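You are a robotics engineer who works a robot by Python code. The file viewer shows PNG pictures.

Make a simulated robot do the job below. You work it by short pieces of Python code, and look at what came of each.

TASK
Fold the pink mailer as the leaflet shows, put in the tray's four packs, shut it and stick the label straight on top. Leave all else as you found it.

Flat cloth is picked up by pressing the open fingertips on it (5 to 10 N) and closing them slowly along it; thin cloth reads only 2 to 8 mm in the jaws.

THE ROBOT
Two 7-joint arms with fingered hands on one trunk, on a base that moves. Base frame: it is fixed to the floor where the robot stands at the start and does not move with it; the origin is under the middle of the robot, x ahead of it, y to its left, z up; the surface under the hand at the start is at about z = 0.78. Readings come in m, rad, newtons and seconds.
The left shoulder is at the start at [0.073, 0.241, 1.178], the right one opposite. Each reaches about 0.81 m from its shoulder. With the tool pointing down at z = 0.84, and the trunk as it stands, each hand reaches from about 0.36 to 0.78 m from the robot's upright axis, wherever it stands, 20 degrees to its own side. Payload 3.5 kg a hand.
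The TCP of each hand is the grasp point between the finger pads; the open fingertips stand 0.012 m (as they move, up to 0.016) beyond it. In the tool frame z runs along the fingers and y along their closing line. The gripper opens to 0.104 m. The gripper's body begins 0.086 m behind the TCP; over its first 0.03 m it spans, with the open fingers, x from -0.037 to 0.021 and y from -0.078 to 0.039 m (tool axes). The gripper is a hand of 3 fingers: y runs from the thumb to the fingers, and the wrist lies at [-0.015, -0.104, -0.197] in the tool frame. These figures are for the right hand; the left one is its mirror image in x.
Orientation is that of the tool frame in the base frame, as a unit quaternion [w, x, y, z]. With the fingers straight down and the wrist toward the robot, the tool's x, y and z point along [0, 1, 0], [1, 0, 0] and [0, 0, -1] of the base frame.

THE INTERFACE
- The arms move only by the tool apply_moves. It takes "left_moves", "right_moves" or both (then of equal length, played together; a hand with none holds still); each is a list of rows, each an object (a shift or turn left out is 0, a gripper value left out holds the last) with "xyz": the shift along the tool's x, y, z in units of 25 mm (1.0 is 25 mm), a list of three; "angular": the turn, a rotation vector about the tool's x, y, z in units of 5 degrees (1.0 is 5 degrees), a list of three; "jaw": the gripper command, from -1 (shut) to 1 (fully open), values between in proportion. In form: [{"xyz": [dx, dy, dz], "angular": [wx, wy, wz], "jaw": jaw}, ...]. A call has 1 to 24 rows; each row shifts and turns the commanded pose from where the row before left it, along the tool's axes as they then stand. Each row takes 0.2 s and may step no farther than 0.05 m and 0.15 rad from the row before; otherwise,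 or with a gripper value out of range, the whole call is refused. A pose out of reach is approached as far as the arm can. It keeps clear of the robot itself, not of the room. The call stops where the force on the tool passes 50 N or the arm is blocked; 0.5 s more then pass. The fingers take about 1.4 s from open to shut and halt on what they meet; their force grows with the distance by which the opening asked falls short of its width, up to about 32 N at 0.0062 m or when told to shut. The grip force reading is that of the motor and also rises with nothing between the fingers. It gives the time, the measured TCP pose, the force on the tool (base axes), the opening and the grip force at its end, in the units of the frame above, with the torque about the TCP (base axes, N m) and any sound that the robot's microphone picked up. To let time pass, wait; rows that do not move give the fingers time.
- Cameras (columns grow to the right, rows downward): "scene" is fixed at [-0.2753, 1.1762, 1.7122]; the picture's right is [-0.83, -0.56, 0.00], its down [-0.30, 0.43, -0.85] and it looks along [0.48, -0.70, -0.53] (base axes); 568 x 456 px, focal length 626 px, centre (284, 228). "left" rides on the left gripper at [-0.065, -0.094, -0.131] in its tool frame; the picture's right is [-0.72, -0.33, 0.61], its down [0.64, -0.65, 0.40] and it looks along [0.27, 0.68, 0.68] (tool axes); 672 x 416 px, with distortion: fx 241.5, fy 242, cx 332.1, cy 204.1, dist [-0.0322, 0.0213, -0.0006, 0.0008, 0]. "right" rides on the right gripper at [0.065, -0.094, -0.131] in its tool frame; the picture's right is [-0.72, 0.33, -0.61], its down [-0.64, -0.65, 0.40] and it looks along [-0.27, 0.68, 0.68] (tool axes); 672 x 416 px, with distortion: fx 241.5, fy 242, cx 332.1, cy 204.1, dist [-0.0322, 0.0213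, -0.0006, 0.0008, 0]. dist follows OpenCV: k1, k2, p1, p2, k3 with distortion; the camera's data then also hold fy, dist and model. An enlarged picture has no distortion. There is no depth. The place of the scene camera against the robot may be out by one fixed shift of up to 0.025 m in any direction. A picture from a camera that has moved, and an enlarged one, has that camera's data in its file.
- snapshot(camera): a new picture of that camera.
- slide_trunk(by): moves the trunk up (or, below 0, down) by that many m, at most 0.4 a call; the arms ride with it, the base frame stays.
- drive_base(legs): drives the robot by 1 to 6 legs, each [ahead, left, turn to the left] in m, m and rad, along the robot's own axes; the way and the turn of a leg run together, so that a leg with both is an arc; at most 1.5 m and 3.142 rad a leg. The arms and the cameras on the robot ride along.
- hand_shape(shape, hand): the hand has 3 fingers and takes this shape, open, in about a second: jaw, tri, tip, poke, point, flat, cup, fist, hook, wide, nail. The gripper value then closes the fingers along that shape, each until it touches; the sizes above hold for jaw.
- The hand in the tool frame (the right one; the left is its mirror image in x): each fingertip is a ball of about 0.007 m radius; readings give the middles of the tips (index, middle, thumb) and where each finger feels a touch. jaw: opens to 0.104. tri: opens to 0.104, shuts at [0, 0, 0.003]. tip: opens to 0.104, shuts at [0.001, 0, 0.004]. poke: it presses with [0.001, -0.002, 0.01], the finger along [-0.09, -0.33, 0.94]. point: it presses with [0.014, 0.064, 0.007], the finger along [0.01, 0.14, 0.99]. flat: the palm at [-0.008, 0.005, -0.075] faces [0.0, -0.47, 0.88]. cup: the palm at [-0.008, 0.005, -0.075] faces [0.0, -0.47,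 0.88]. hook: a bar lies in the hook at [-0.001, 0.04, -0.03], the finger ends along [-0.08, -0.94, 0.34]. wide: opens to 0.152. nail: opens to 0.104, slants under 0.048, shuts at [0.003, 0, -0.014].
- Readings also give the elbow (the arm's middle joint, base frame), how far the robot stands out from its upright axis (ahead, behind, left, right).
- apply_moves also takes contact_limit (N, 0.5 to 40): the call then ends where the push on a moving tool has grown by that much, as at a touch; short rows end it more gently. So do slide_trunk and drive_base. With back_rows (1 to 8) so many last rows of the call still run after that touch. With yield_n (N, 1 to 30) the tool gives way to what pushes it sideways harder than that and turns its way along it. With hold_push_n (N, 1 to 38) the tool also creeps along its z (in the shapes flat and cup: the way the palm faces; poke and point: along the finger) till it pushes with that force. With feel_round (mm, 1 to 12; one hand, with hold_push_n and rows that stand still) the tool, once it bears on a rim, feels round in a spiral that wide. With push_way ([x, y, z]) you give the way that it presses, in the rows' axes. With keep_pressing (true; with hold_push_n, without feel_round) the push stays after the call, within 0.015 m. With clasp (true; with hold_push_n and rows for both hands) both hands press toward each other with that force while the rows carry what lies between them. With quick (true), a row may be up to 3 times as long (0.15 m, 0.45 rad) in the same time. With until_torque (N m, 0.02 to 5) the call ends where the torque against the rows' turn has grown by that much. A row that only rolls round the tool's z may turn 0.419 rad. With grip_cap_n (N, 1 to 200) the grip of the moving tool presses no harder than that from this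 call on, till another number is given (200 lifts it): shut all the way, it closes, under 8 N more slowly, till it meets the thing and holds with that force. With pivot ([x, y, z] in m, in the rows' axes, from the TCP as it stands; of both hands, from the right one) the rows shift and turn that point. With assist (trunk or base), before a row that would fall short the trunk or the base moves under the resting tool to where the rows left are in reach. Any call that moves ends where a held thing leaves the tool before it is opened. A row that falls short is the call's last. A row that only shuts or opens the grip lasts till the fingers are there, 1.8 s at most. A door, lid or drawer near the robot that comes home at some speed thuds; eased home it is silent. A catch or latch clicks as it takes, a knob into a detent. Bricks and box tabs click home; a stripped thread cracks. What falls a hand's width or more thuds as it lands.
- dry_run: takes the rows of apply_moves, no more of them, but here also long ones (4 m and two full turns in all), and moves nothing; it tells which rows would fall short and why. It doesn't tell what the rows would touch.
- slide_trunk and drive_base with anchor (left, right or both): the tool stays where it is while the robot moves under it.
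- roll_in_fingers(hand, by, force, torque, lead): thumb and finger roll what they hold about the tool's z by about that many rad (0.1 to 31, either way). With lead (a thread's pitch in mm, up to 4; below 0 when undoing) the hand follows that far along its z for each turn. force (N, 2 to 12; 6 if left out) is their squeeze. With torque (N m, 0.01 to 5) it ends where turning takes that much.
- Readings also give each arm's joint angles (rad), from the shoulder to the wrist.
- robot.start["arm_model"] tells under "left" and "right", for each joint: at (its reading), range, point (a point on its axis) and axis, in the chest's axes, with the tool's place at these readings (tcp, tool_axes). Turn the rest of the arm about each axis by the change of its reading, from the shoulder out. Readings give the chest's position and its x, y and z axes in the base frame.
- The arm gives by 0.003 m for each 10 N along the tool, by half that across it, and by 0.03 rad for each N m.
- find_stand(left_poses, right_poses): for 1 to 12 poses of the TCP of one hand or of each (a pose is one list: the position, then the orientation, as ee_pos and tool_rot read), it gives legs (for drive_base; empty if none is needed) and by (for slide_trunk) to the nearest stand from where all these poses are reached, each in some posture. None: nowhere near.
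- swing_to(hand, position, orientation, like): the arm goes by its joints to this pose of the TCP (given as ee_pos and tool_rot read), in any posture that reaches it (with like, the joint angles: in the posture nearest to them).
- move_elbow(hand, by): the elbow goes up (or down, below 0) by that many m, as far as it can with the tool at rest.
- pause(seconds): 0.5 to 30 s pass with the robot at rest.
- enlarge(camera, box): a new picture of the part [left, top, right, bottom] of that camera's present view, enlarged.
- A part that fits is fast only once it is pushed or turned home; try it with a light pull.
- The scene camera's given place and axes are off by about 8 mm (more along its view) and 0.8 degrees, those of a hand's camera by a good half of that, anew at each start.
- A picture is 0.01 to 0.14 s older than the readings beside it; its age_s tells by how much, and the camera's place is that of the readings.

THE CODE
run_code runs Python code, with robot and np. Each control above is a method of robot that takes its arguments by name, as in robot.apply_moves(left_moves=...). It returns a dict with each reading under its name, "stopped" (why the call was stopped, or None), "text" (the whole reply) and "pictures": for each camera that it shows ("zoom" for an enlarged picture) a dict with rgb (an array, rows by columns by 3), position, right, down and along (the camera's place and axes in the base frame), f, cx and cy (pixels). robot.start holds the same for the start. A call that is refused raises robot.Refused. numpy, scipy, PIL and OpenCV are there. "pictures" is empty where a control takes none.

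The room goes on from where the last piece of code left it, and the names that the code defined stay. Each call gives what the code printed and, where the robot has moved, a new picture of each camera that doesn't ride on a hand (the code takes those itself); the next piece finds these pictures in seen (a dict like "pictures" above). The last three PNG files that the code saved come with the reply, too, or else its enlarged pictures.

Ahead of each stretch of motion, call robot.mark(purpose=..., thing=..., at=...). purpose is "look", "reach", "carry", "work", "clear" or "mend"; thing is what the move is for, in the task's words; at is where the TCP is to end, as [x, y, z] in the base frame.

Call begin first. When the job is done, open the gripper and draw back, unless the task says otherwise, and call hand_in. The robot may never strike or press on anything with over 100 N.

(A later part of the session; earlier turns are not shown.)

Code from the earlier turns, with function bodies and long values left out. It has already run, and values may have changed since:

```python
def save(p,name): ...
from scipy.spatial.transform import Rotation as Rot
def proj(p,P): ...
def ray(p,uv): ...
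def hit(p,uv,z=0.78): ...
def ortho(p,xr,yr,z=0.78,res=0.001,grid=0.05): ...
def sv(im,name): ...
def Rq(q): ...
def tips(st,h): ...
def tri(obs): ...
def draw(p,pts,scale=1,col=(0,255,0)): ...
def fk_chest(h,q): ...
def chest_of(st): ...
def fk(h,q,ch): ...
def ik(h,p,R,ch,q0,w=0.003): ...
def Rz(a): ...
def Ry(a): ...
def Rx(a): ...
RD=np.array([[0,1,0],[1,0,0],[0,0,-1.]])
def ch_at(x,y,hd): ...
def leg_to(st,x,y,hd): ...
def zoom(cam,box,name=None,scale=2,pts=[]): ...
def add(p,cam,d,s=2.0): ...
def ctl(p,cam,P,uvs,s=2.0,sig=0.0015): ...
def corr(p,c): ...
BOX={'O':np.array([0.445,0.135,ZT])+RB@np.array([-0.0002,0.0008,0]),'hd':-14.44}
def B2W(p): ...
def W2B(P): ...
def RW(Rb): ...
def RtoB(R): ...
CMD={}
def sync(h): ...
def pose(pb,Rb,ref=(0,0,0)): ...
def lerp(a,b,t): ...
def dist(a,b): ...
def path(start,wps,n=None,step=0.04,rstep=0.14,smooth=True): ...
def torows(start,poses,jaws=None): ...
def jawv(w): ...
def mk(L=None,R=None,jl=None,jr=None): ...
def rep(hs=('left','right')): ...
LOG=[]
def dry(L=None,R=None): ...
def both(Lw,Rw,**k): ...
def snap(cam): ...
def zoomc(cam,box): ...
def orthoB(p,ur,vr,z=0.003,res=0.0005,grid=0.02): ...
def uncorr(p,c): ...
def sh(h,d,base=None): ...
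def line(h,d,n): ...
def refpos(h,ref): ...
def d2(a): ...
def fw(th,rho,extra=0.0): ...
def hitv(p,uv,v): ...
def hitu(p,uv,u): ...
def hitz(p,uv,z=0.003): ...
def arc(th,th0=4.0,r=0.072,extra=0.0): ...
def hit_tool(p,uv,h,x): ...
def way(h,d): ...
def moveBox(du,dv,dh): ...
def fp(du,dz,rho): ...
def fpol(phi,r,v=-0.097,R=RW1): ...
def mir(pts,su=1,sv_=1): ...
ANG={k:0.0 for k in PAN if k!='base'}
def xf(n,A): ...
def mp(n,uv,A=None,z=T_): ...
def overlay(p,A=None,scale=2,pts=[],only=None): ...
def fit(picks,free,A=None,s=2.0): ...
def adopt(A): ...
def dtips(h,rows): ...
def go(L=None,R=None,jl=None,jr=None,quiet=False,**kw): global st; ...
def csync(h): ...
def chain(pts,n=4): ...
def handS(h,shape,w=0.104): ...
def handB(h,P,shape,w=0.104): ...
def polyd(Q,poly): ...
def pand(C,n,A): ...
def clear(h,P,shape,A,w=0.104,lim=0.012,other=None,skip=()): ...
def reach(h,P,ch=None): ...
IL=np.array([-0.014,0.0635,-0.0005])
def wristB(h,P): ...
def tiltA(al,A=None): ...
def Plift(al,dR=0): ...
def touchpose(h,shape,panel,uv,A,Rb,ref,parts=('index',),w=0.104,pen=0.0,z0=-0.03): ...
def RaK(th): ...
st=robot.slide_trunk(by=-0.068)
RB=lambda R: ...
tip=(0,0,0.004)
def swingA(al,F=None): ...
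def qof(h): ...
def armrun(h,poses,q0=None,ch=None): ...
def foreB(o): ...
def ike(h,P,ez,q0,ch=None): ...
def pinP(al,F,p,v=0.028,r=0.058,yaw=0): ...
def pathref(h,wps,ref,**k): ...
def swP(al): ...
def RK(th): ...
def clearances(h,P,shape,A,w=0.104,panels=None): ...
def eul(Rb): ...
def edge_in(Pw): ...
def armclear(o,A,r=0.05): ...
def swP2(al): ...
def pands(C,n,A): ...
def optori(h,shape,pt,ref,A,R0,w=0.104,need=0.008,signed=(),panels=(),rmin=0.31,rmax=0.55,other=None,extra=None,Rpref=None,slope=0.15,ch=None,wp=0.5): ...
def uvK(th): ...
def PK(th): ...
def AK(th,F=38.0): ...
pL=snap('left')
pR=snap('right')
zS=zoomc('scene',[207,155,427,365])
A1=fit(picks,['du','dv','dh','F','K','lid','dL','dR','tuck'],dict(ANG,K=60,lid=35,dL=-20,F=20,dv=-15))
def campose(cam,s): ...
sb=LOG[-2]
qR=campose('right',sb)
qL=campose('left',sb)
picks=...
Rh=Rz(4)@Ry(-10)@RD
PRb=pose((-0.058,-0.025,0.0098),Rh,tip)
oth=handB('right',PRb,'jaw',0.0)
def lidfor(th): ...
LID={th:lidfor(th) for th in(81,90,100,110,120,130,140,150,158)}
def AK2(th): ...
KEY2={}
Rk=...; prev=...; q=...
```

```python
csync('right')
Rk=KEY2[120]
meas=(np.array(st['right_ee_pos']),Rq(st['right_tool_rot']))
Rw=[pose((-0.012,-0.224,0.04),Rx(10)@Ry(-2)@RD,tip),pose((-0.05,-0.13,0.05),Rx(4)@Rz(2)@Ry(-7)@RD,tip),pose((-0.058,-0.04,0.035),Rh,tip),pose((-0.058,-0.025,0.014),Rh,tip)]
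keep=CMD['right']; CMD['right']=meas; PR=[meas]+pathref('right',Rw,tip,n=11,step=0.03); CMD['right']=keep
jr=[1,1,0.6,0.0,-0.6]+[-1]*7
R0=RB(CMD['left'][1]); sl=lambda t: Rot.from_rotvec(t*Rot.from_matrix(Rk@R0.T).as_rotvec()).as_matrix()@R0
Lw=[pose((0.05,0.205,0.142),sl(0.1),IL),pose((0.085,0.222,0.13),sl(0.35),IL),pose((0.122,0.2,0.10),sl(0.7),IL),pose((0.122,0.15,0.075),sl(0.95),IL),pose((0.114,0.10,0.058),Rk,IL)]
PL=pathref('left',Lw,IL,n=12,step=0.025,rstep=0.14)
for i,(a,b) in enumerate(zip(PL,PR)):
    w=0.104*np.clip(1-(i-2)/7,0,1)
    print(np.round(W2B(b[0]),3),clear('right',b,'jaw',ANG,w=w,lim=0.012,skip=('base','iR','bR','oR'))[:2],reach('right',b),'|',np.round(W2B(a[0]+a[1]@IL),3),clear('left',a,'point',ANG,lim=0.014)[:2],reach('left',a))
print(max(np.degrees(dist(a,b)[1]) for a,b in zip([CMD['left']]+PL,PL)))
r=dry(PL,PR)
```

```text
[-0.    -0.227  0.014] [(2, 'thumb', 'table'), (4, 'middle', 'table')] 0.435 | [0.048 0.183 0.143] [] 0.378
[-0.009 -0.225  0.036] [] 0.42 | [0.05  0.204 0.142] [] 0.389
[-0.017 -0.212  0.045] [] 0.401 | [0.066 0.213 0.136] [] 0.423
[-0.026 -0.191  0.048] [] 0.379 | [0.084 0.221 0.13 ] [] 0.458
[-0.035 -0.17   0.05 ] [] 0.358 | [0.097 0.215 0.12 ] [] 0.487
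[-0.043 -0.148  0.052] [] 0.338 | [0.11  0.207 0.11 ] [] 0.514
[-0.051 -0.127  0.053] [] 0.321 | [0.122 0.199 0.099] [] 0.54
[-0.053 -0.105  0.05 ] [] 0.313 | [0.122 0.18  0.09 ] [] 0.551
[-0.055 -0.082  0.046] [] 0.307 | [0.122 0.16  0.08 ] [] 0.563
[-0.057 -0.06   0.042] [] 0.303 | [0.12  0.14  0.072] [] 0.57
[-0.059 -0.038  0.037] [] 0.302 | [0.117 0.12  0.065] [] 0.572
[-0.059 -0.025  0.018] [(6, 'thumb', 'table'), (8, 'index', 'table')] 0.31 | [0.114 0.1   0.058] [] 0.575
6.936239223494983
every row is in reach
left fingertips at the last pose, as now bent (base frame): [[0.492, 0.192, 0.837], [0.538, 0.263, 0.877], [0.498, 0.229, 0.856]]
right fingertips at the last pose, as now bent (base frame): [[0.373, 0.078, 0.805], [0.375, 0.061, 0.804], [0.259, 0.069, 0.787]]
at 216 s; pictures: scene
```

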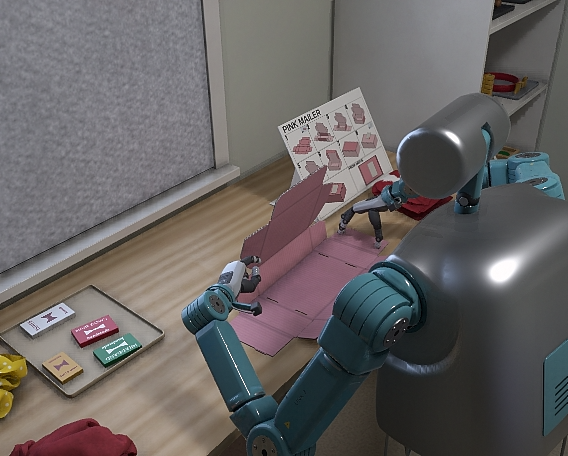

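```python
def E(x,y,z): return Rot.from_euler('XYZ',[x,y,z],degrees=True).as_matrix()@RD
Rk0=E(-12,4,-98)
sl=lambda t: Rot.from_rotvec(t*Rot.from_matrix(Rk0@R0.T).as_rotvec()).as_matrix()@R0
Lw=[pose((0.05,0.205,0.142),sl(0.1),IL),pose((0.085,0.222,0.13),sl(0.35),IL),pose((0.122,0.2,0.10),sl(0.7),IL),pose((0.12,0.15,0.075),sl(0.95),IL),pose((0.11,0.10,0.056),Rk0,IL)]
PL=pathref('left',Lw,IL,n=12,step=0.025,rstep=0.14)
print([clear('left',a,'point',ANG,lim=0.012)[:2] for a in PL[-4:]],reach('left',PL[-1]))
robot.mark(purpose='mend',thing='pink mailer back wall and lid',at=PL[-1][0].tolist())
go(L=PL,R=PR,jr=[1,1,1]+[-1]*9,quiet=True)
go(R=[CMD['right']]*5,hold_push_n=24,push_way=way('right',(0,0,-1)),keep_pressing=True); rep(('left',))
pL=snap('left'); pR=snap('right'); zS=zoomc('scene',[207,155,427,365])
sv(overlay(zS),'a.png'); sv(overlay(pL),'b.png'); sv(overlay(pR),'c.png')
```

```text
[[], [], [], [(11, 'index', 'K'), (11, 'index', 'lid')]] 0.554
t 222.1 stopped: None
right tcp [-0.0591 -0.0249  0.0127] err [-0.4  0.2 -5.2] 0.7 F [-6.4  0.5 20.9] w 0.0 gf 32.2 elb [-0.32 -0.3   0.2 ]
   tips [[-58.6, -19.0, 10.4], [-57.0, -36.7, 10.9], [-58.3, -27.6, 12.8]]
   >> left_mean force: [-0.02, 0.14, 0.04]
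   >> right_mean force: [-5.27, 0.64, 15.45]
   >> right_still pressing with: 24
   >> right joints allow a turn about the tool's z of: [0.873, -1.047]
t 222.1 stopped: None
left tcp [0.1319 0.161  0.0408] err [-0.7  1.8 -0.5] 0.37 F [-0.7  0.2  0. ] w 0.0959 gf 0.0 elb [-0.09  0.4   0.19]
   tips [[109.9, 101.7, 55.3], [147.2, 178.6, 93.8], [112.4, 139.8, 74.2]]
   >> left_mean force: [-0.02, 0.14, 0.04]
   >> right_mean force: [-5.27, 0.64, 15.45]
   >> right_still pressing with: 24
   >> right joints allow a turn about the tool's z of: [0.873, -1.047]
at 222 s; pictures: scene, a.png, b.png, c.png
```

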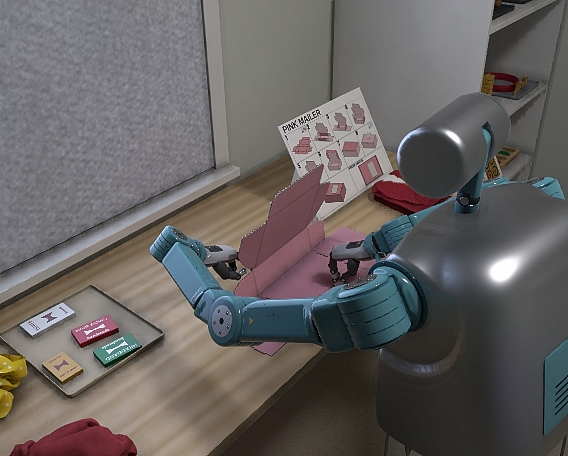

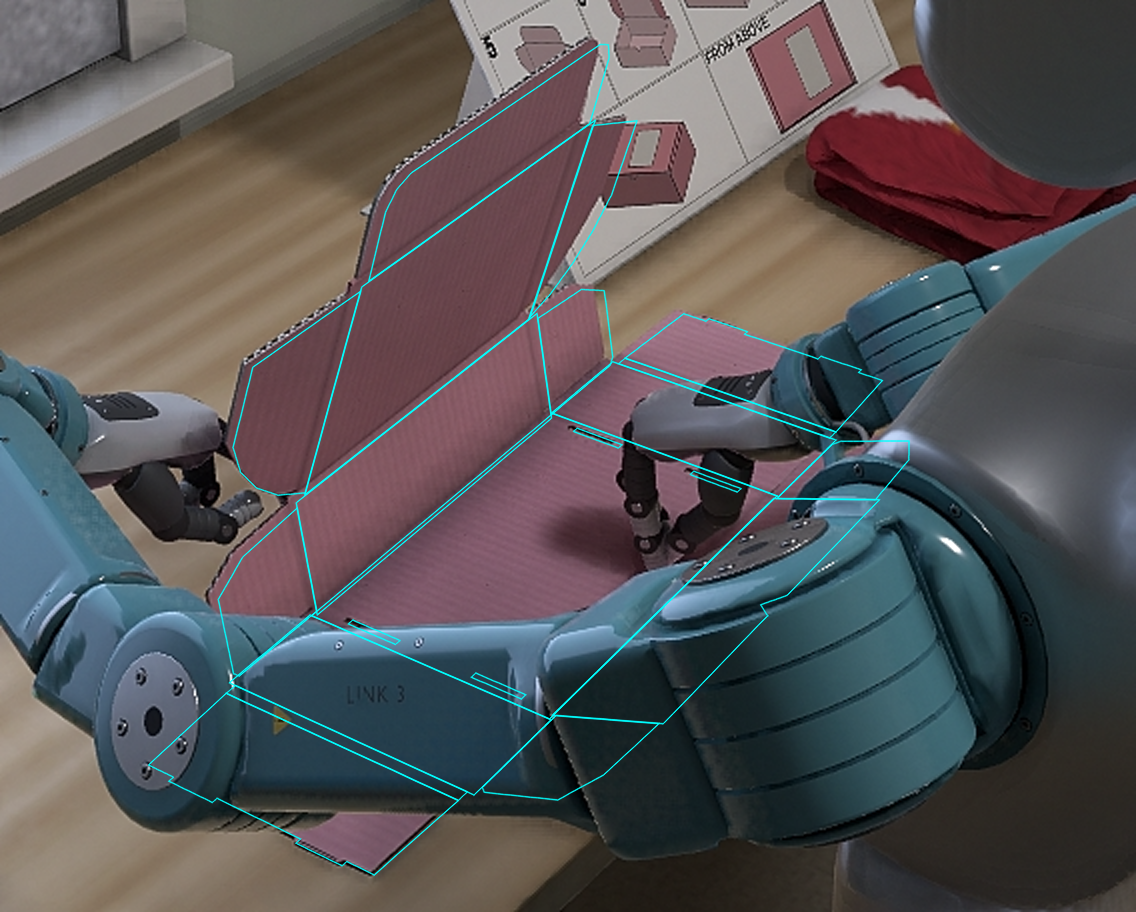

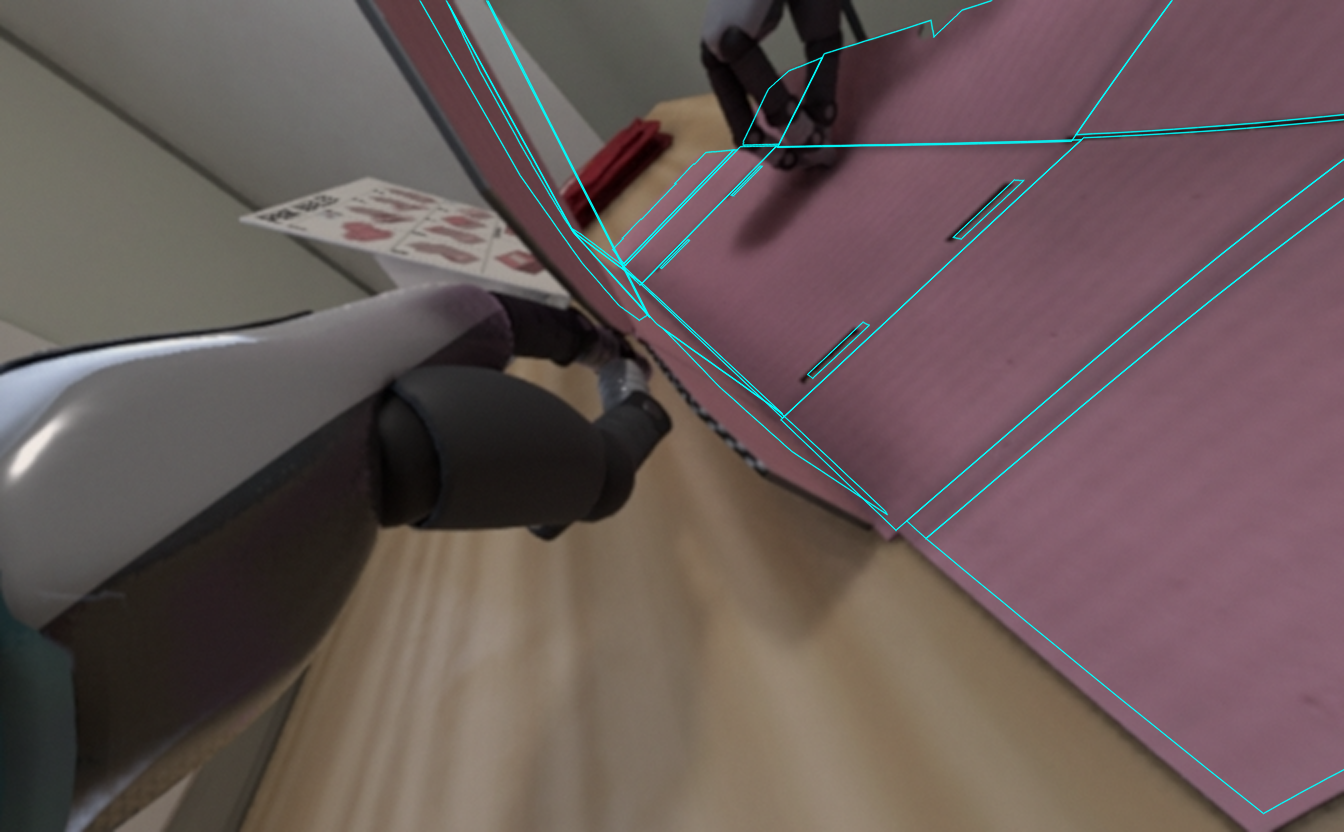

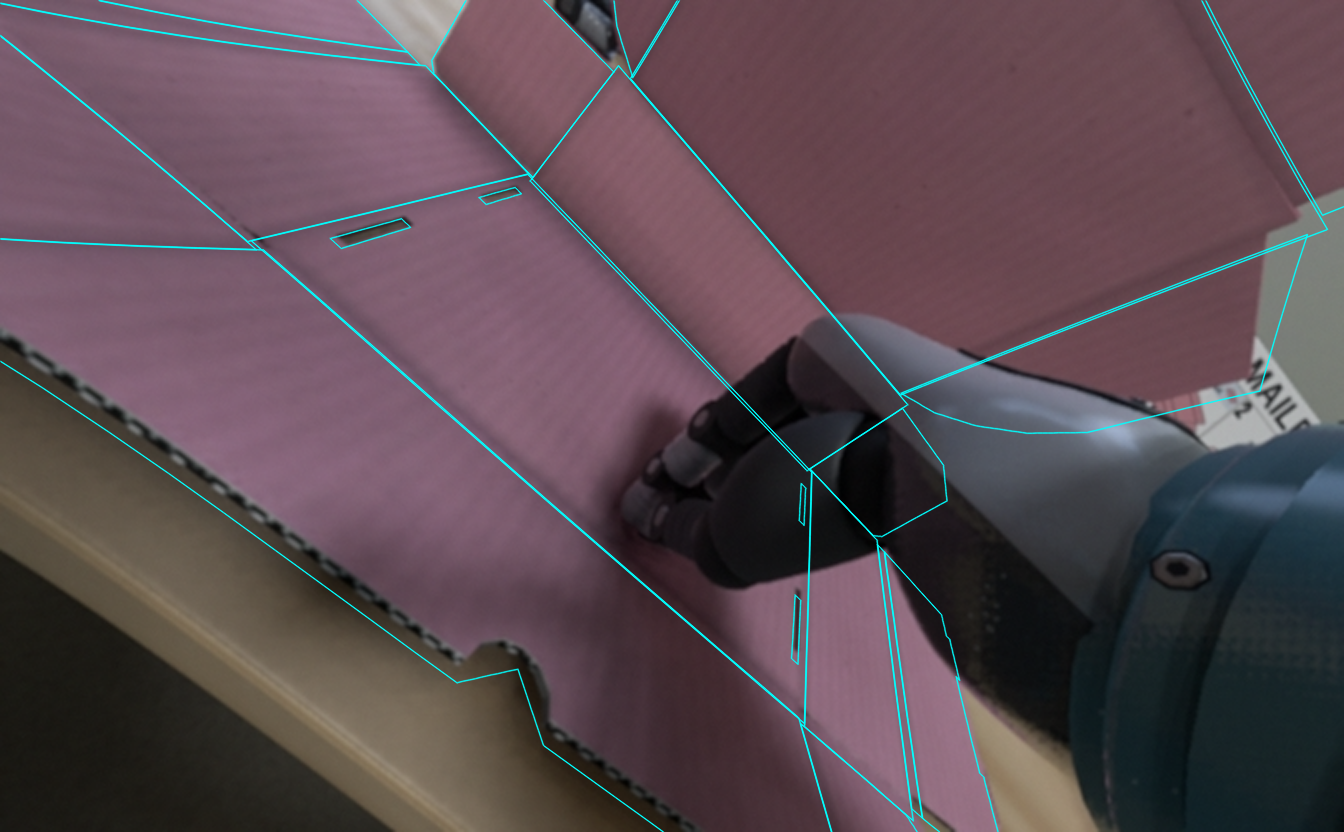

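```python
moveBox(0.002,0.002,0)
def PK2(th):
    A=dict(ANG,K=th); t=np.clip((th-80)/30,0,1)
    return pose(mp('K',(0.137,0.098),A,z=-0.0072),E(-12,4,-98-6*t),IL)
P=[PK2(t) for t in (80,92,104,116,127,137,146,154,160)]
robot.mark(purpose='work',thing='pink mailer back wall',at=P[-1][0].tolist())
go(L=P); rep(('right',))
pL=snap('left'); pR=snap('right'); zS=zoomc('scene',[207,155,427,365])
A=dict(ANG,K=160,lid=-42)
sv(overlay(zS,A),'a.png'); sv(overlay(pL,A),'b.png'); sv(overlay(pR,A),'c.png')
```

```text
t 224.4 stopped: None
left tcp [0.0629 0.1586 0.0243] err [5.6 4.2 9.7] 3.07 F [16.8  9.2 17.3] w 0.0959 gf 0.0 elb [-0.13  0.42  0.14]
   tips [[41.2, 100.5, 42.3], [78.7, 177.4, 76.7], [41.4, 140.5, 58.3]]
   >> left_touch: [[-0.0116, 0.0692, 0.0041], -, [-0.0227, 0.007, -0.0223]]
   >> right_still pressing with: 24
   >> right_touch: [-, [-0.0097, 0.0391, -0.0835], [-0.0004, -0.001, 0.0039]]
   >> left joints allow a turn about the tool's z of: [1.047, -2.793]
t 224.4 stopped: None
right tcp [-0.0608 -0.0271  0.0127] err [ 0.  1. 11.] 0.86 F [-9.4 -2.5 24.3] w 0.0 gf 32.1 elb [-0.32 -0.31  0.2 ]
   tips [[-60.3, -21.2, 10.3], [-58.6, -38.9, 10.9], [-60.0, -29.8, 12.8]]
   >> left_touch: [[-0.0116, 0.0692, 0.0041], -, [-0.0227, 0.007, -0.0223]]
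   >> right_still pressing with: 24
   >> right_touch: [-, [-0.0097, 0.0391, -0.0835], [-0.0004, -0.001, 0.0039]]
   >> left joints allow a turn about the tool's z of: [1.047, -2.793]
at 224 s; pictures: scene, a.png, b.png, c.png
```

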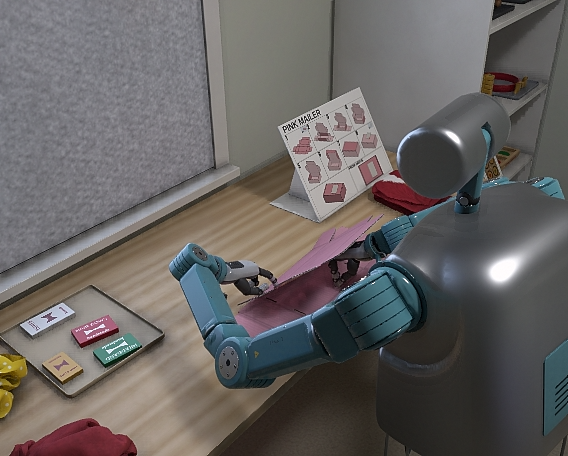

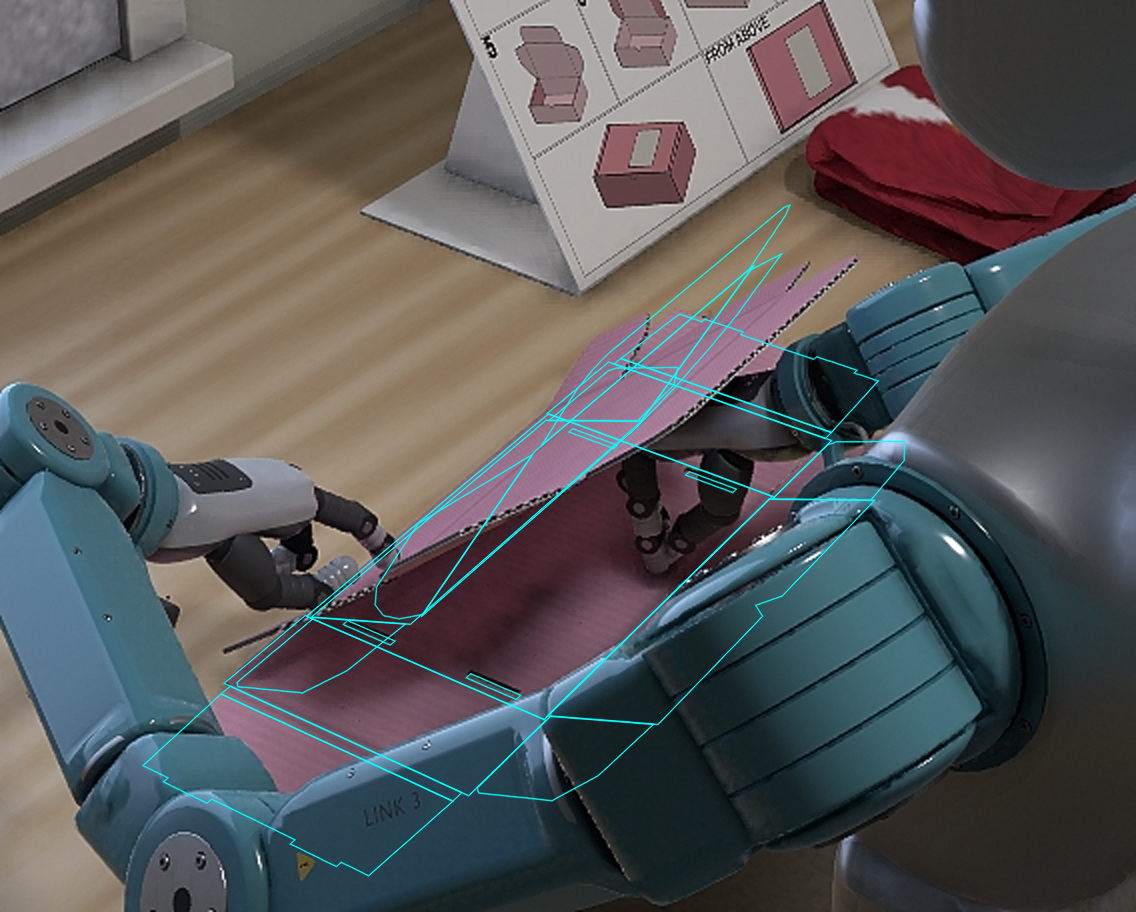

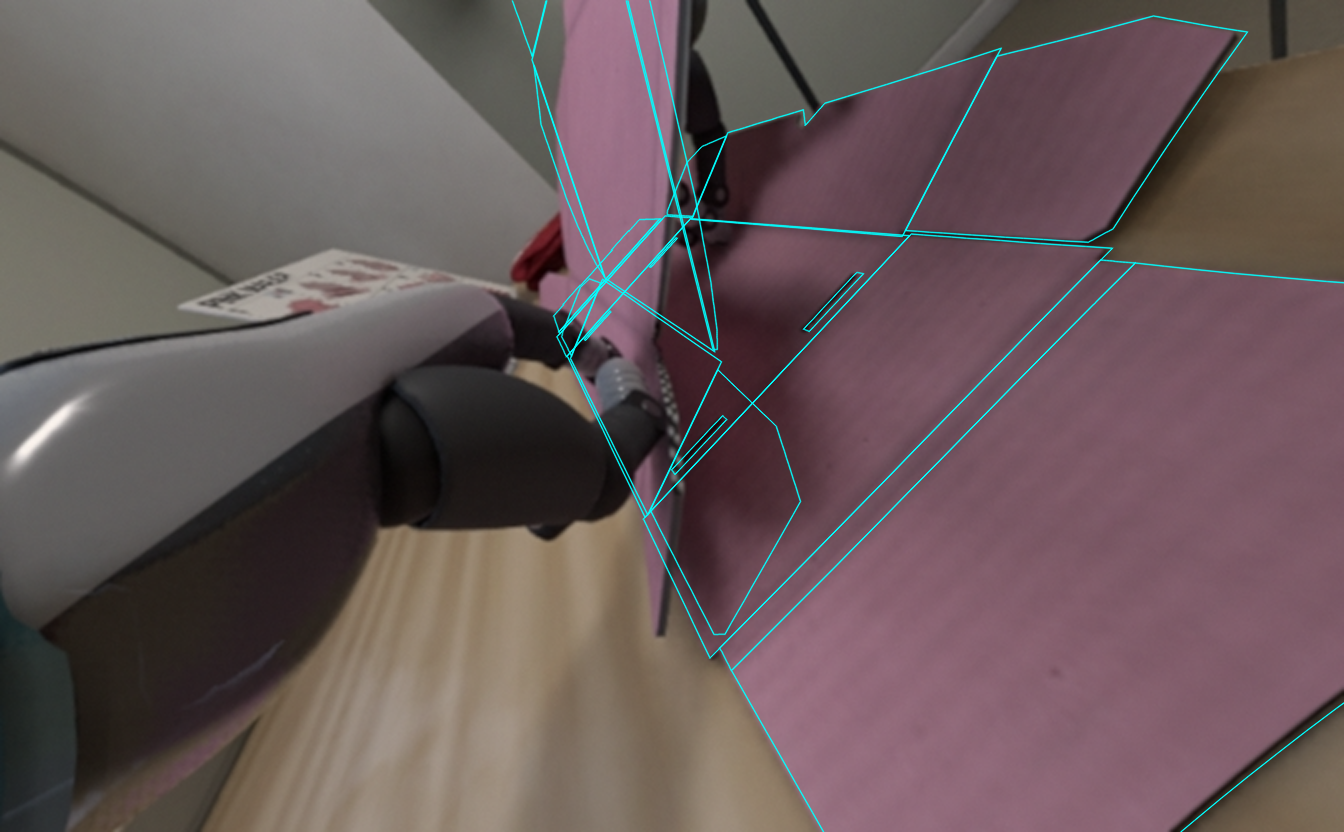

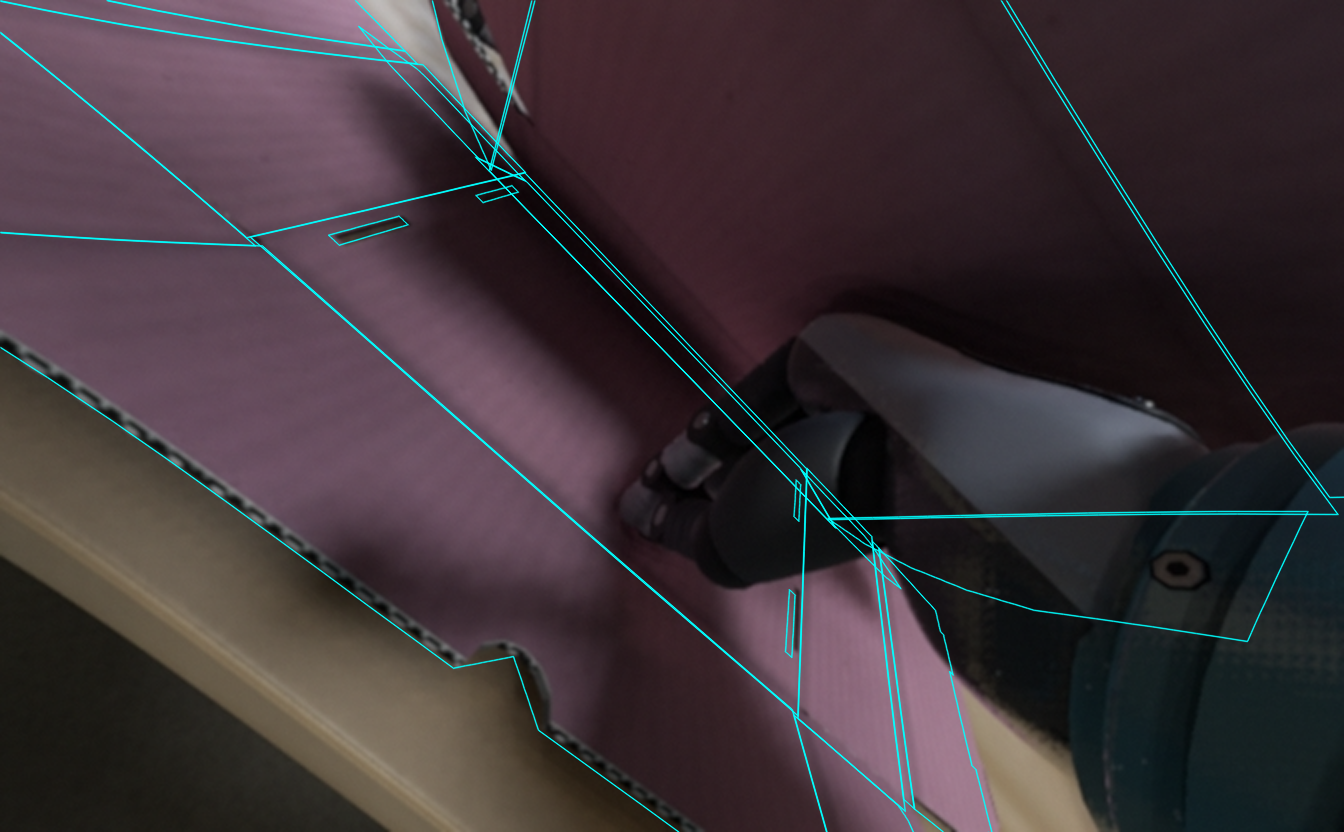

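```python
picks=[(zS,'tuck',(0.367,-0.101),(857,258)),(zS,'dR',(0.277,-0.176),(809,262)),(zS,'eKR',(0.1337,-0.1945),(648,315)),(zS,'eKL',(0.1337,0.1945),(272,628)),(pR,'lid',(0.154,0.113),(527,115)),(pL,'eKL',(0.1337,0.1945),(681,490))]
Ab=fit(picks,['K','lid','tuck'],dict(ANG,K=141,lid=-12))
csync('right')
tp=W2B(tips(st,'right'))[:2].mean(0); ref=np.array(st['right_fingertips'])[:2].mean(0); print(tp,ref)
for pit in(10,0,-10,-16,-22,-26):
    P=pose(tp,Rz(4)@Ry(-pit)@RD,ref); C,r,N=handB('right',P,'jaw',0.0)
    f=mp('lid',(0.154,0),Ab); m=np.isin(N,['index','middle','palm','palm2','wrist'])&(C[:,2]>f[2]-0.005)
    d=C[m]-f; ang=np.degrees(np.arctan2(d[:,2],d[:,0])-np.arcsin(np.clip(r[m]/np.hypot(d[:,0],d[:,2]),0,1)))
    print(pit,'lid dir',round(ang.min(),1),N[m][ang.argmin()],[x for x in clear('right',P,'jaw',dict(Ab,lid=ang.min()-Ab['K']),w=0,lim=0.01) if x[2] in('K','base')],reach('right',P))
A=dict(Ab,lid=-40); print(clear('left',(np.array(st['left_ee_pos']),Rq(st['left_tool_rot'])),'point',A,lim=0.012))
```

```text
{'K': np.float64(125.2), 'lid': np.float64(18.9), 'tuck': np.float64(-9.7)} res mm [-2.3  0.8 -3.3  0.4  3.2  5.1  0.1  7.  19.2 -7.8  3.1  4.1]
[-0.0595 -0.0301  0.0106] [-0.0031  0.0006  0.0022]
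10 lid dir 139.8 wrist [(-2, 'thumb', 'base'), (0, 'index', 'base'), (0, 'middle', 'base')] 0.313
0 lid dir -188.2 middle [(-1, 'index', 'base'), (-1, 'middle', 'base'), (-1, 'thumb', 'base')] 0.334
-10 lid dir 121.8 wrist [(-2, 'index', 'base'), (-2, 'middle', 'base'), (1, 'thumb', 'base')] 0.363
-16 lid dir -191.4 middle [(-3, 'index', 'base'), (-3, 'middle', 'base'), (2, 'thumb', 'base')] 0.383
-22 lid dir 109.6 wrist [(-3, 'index', 'base'), (-3, 'middle', 'base'), (3, 'thumb', 'base')] 0.405
-26 lid dir -198.6 middle [(-4, 'index', 'base'), (-4, 'middle', 'base'), (3, 'thumb', 'base')] 0.42
[(-17, 'palm', 'dL'), (-13, 'index', 'dL'), (-9, 'index', 'K'), (-9, 'thumb', 'eKL'), (-8, 'index', 'lid'), (3, 'index', 'eKL'), (6, 'thumb', 'dL'), (7, 'palm2', 'dL'), (11, 'thumb', 'K')]
at 224 s; pictures: scene
```

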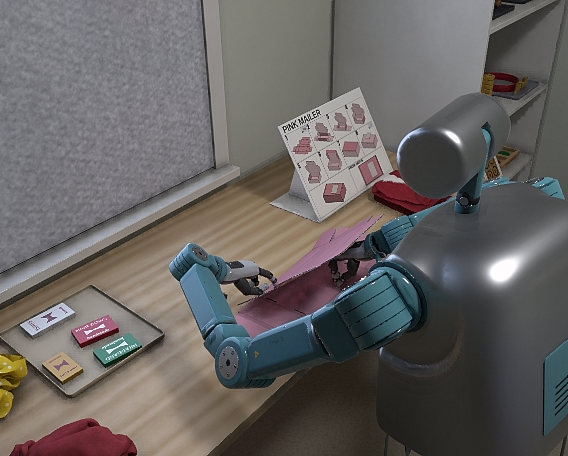

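```python
A=dict(ANG,K=138,lid=-8,du=-2,dv=-2,F=21)
zS=zoomc('scene',[227,195,397,345])
on=['K','lid','tuck','eKL','eKR','dL','dR']
sv(overlay(zS,A,only=on),'a.png'); sv(draw(zS,[],2),'b.png'); sv(overlay(pL,A,only=on),'c.png')
```

```text
at 224 s; pictures: a.png, b.png, c.png
```

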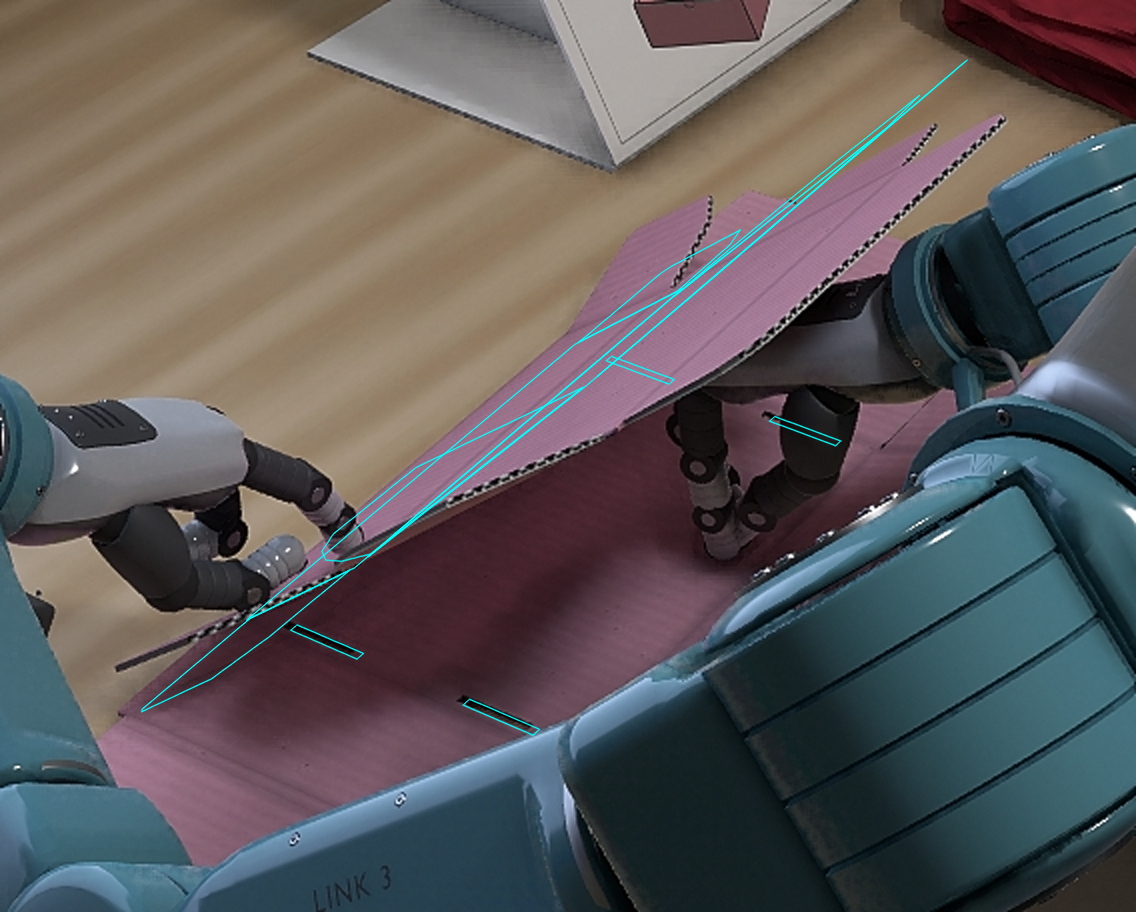

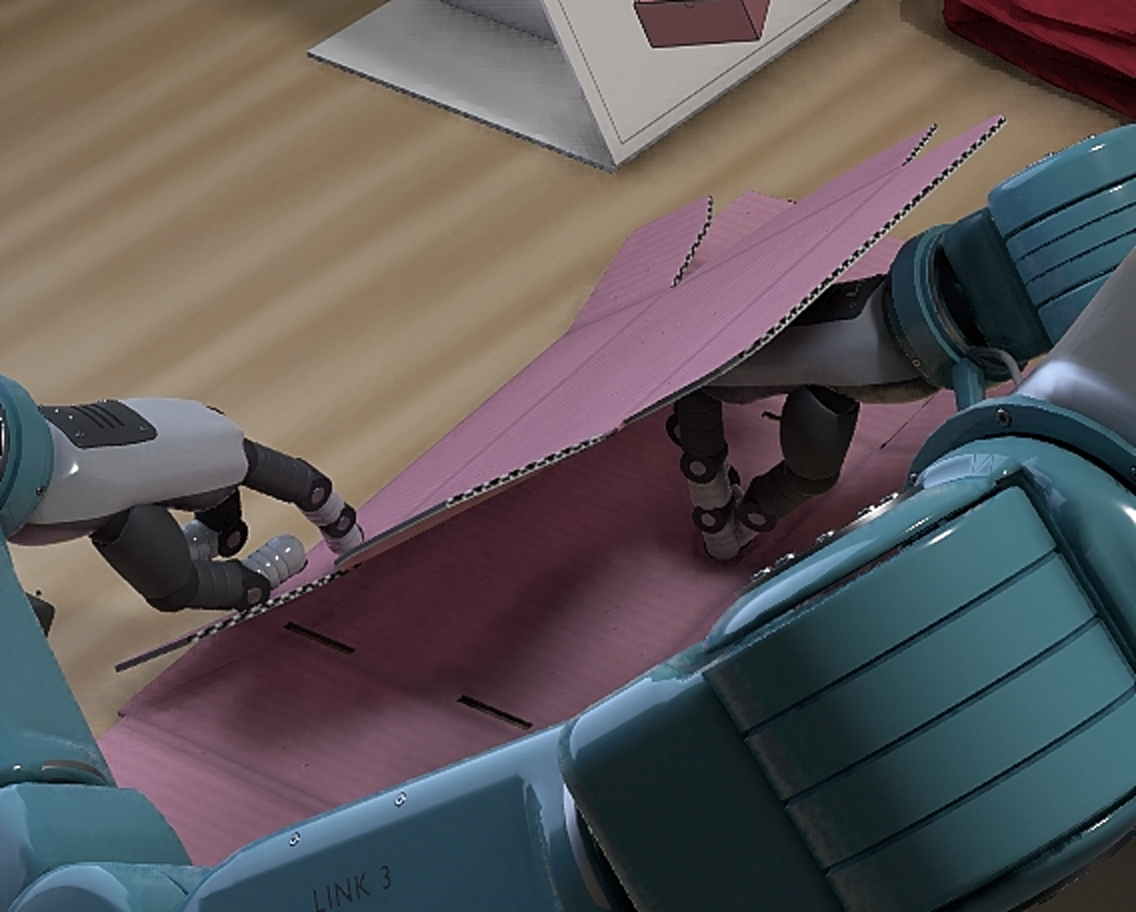

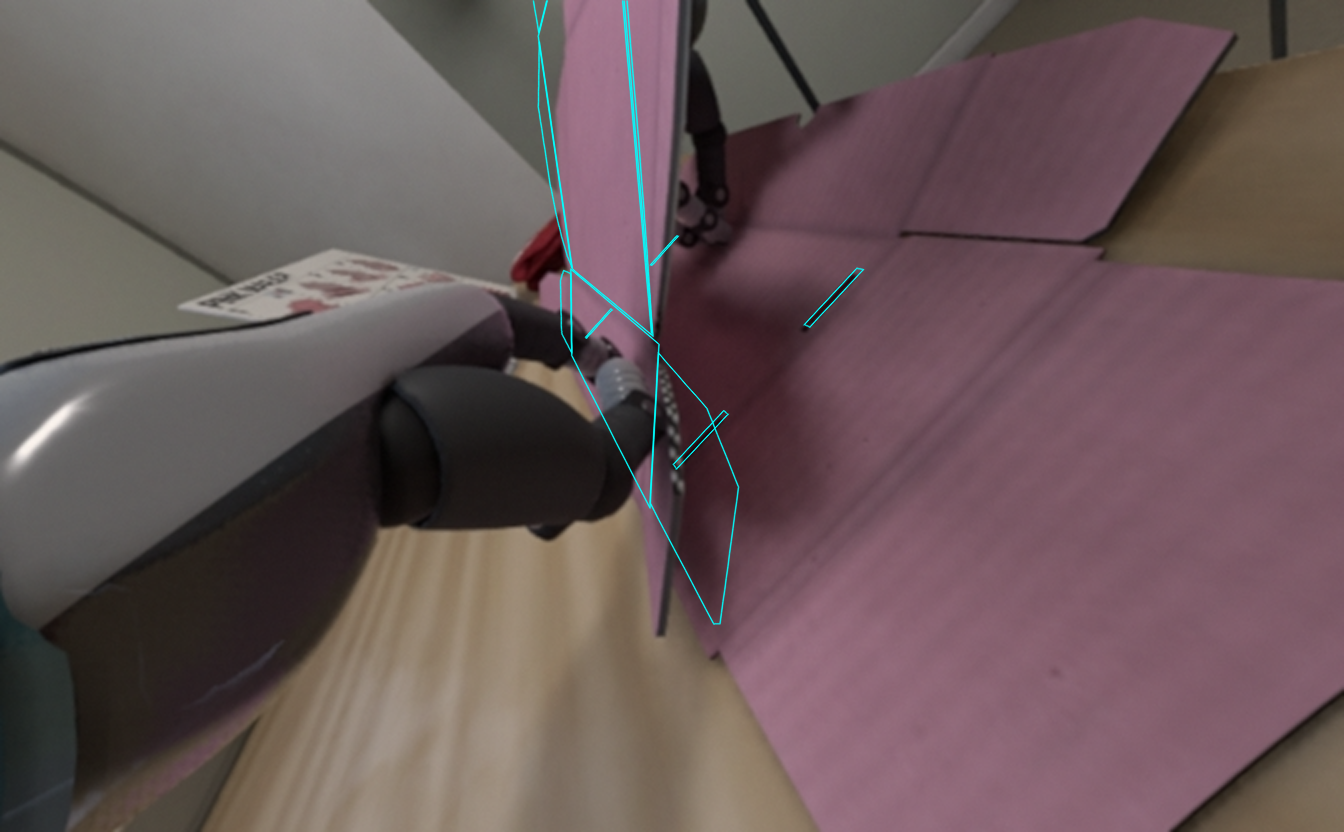

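```python
Ab=dict(ANG,K=138,lid=-1,du=-1,dv=-1,eKL=-15,eKR=-15)
PLm=(np.array(st['left_ee_pos']),Rq(st['left_tool_rot']))
def liddir(P):
    C,r,N=handB('right',P,'jaw',0.0); f=mp('lid',(0.154,0),Ab); m=np.isin(N,['index','middle','palm','palm2','wrist'])&(C[:,2]>f[2]+0.002)
    d=C[m]-f; ang=np.degrees(np.arctan2(d[:,2],d[:,0])-np.arcsin(np.clip(r[m]/np.hypot(d[:,0],d[:,2]),0,1))); return ang.min(),N[m][ang.argmin()],np.round(C[m][ang.argmin()],3)
for du,pit in[(0,10),(0,-10),(0,-20),(0,-26),(0,-30),(0.008,-22),(0.012,-20)]:
    P=pose(tp+[du,0,0],Rz(4)@Ry(-pit)@RD,ref); a=liddir(P); A=dict(Ab,lid=a[0]-138)
    print(du,pit,a,[x for x in clear('right',P,'jaw',A,w=0,lim=0.012) if x[2] in('K','tuck')],'L',[x for x in clear('left',PLm,'point',A,lim=0.008) if x[2] in('dL','lid','tuck')])
```

```text
0 10 (np.float64(134.72888703172418), np.str_('palm'), array([-0.057, -0.019,  0.105])) [(9, 'wrist', 'tuck')] L [(5, 'index', 'lid'), (7, 'index', 'dL')]
0 -10 (np.float64(117.39467856222606), np.str_('wrist'), array([-0.127, -0.047,  0.225])) [(2, 'wrist', 'tuck')] L [(5, 'index', 'lid'), (6, 'index', 'dL')]
0 -20 (np.float64(107.13774341513265), np.str_('wrist'), array([-0.089, -0.044,  0.234])) [(1, 'wrist', 'tuck')] L [(5, 'index', 'lid'), (6, 'index', 'dL'), (7, 'thumb', 'dL')]
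0 -26 (np.float64(100.5183013095401), np.str_('palm'), array([-0.003, -0.015,  0.085])) [(1, 'wrist', 'tuck')] L [(5, 'index', 'lid'), (5, 'thumb', 'dL'), (6, 'index', 'dL')]
0 -30 (np.float64(93.1921022059986), np.str_('palm'), array([ 0.002, -0.015,  0.081])) [(9, 'middle', 'K'), (10, 'wrist', 'tuck')] L [(3, 'palm', 'dL'), (3, 'thumb', 'dL'), (5, 'index', 'lid'), (6, 'index', 'dL')]
0.008 -22 (np.float64(95.8944325767222), np.str_('palm'), array([ 0.   , -0.015,  0.089])) [(11, 'middle', 'K')] L [(4, 'thumb', 'dL'), (5, 'index', 'lid'), (6, 'index', 'dL'), (6, 'palm', 'dL')]
0.012 -20 (np.float64(92.61835074704192), np.str_('middle'), array([ 0.009, -0.038,  0.078])) [(9, 'middle', 'K')] L [(3, 'palm', 'dL'), (3, 'thumb', 'dL'), (5, 'index', 'lid'), (6, 'index', 'dL')]
at 224 s; pictures: none, as the robot has not moved
```

```python
tc=W2B(CMD['right'][0]+CMD['right'][1]@ref); print(tc)
P=[pose(tc,Rz(4)@Ry(-pit)@RD,ref) for pit in np.linspace(10,-26,7)[1:]]
robot.mark(purpose='mend',thing='pink mailer lid',at=P[-1][0].tolist())
go(R=P,hold_push_n=20,push_way=way('right',(0,0,-1)),keep_pressing=True); rep(('left',))
pL=snap('left'); zS=zoomc('scene',[207,155,427,365])
A=dict(Ab,lid=-37)
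sv(overlay(zS,A),'a.png'); sv(overlay(pL,A),'b.png')
```

```text
[-0.0596 -0.0311 -0.0014]
t 226.2 stopped: None
right tcp [-0.0559 -0.0271  0.0113] err [ 3.5  0.8 10.4] 1.92 F [-3.  -1.7 27. ] w 0.0 gf 32.1 elb [-0.25 -0.26  0.23]
   tips [[-60.0, -21.3, 10.6], [-55.6, -39.5, 10.6], [-56.7, -30.1, 11.7]]
   >> left_touch: [[-0.0222, 0.0699, 0.0042], -, -]
   >> right_still pressing with: 20
   >> right_touch: [-, [-0.0102, 0.0384, -0.0843], -]
   >> right joints allow a turn about the tool's z of: [2.094, -1.92]
t 226.2 stopped: None
left tcp [0.0628 0.1564 0.024 ] err [5.6 2.  9.4] 3.01 F [13.6  3.9 15.2] w 0.0 gf 0.1 elb [-0.13  0.42  0.13]
   tips [[33.0, 99.6, 41.6], [79.0, 175.2, 76.3], [40.6, 139.2, 58.2]]
   >> left_touch: [[-0.0222, 0.0699, 0.0042], -, -]
   >> right_still pressing with: 20
   >> right_touch: [-, [-0.0102, 0.0384, -0.0843], -]
   >> right joints allow a turn about the tool's z of: [2.094, -1.92]
at 226 s; pictures: scene, a.png, b.png
```

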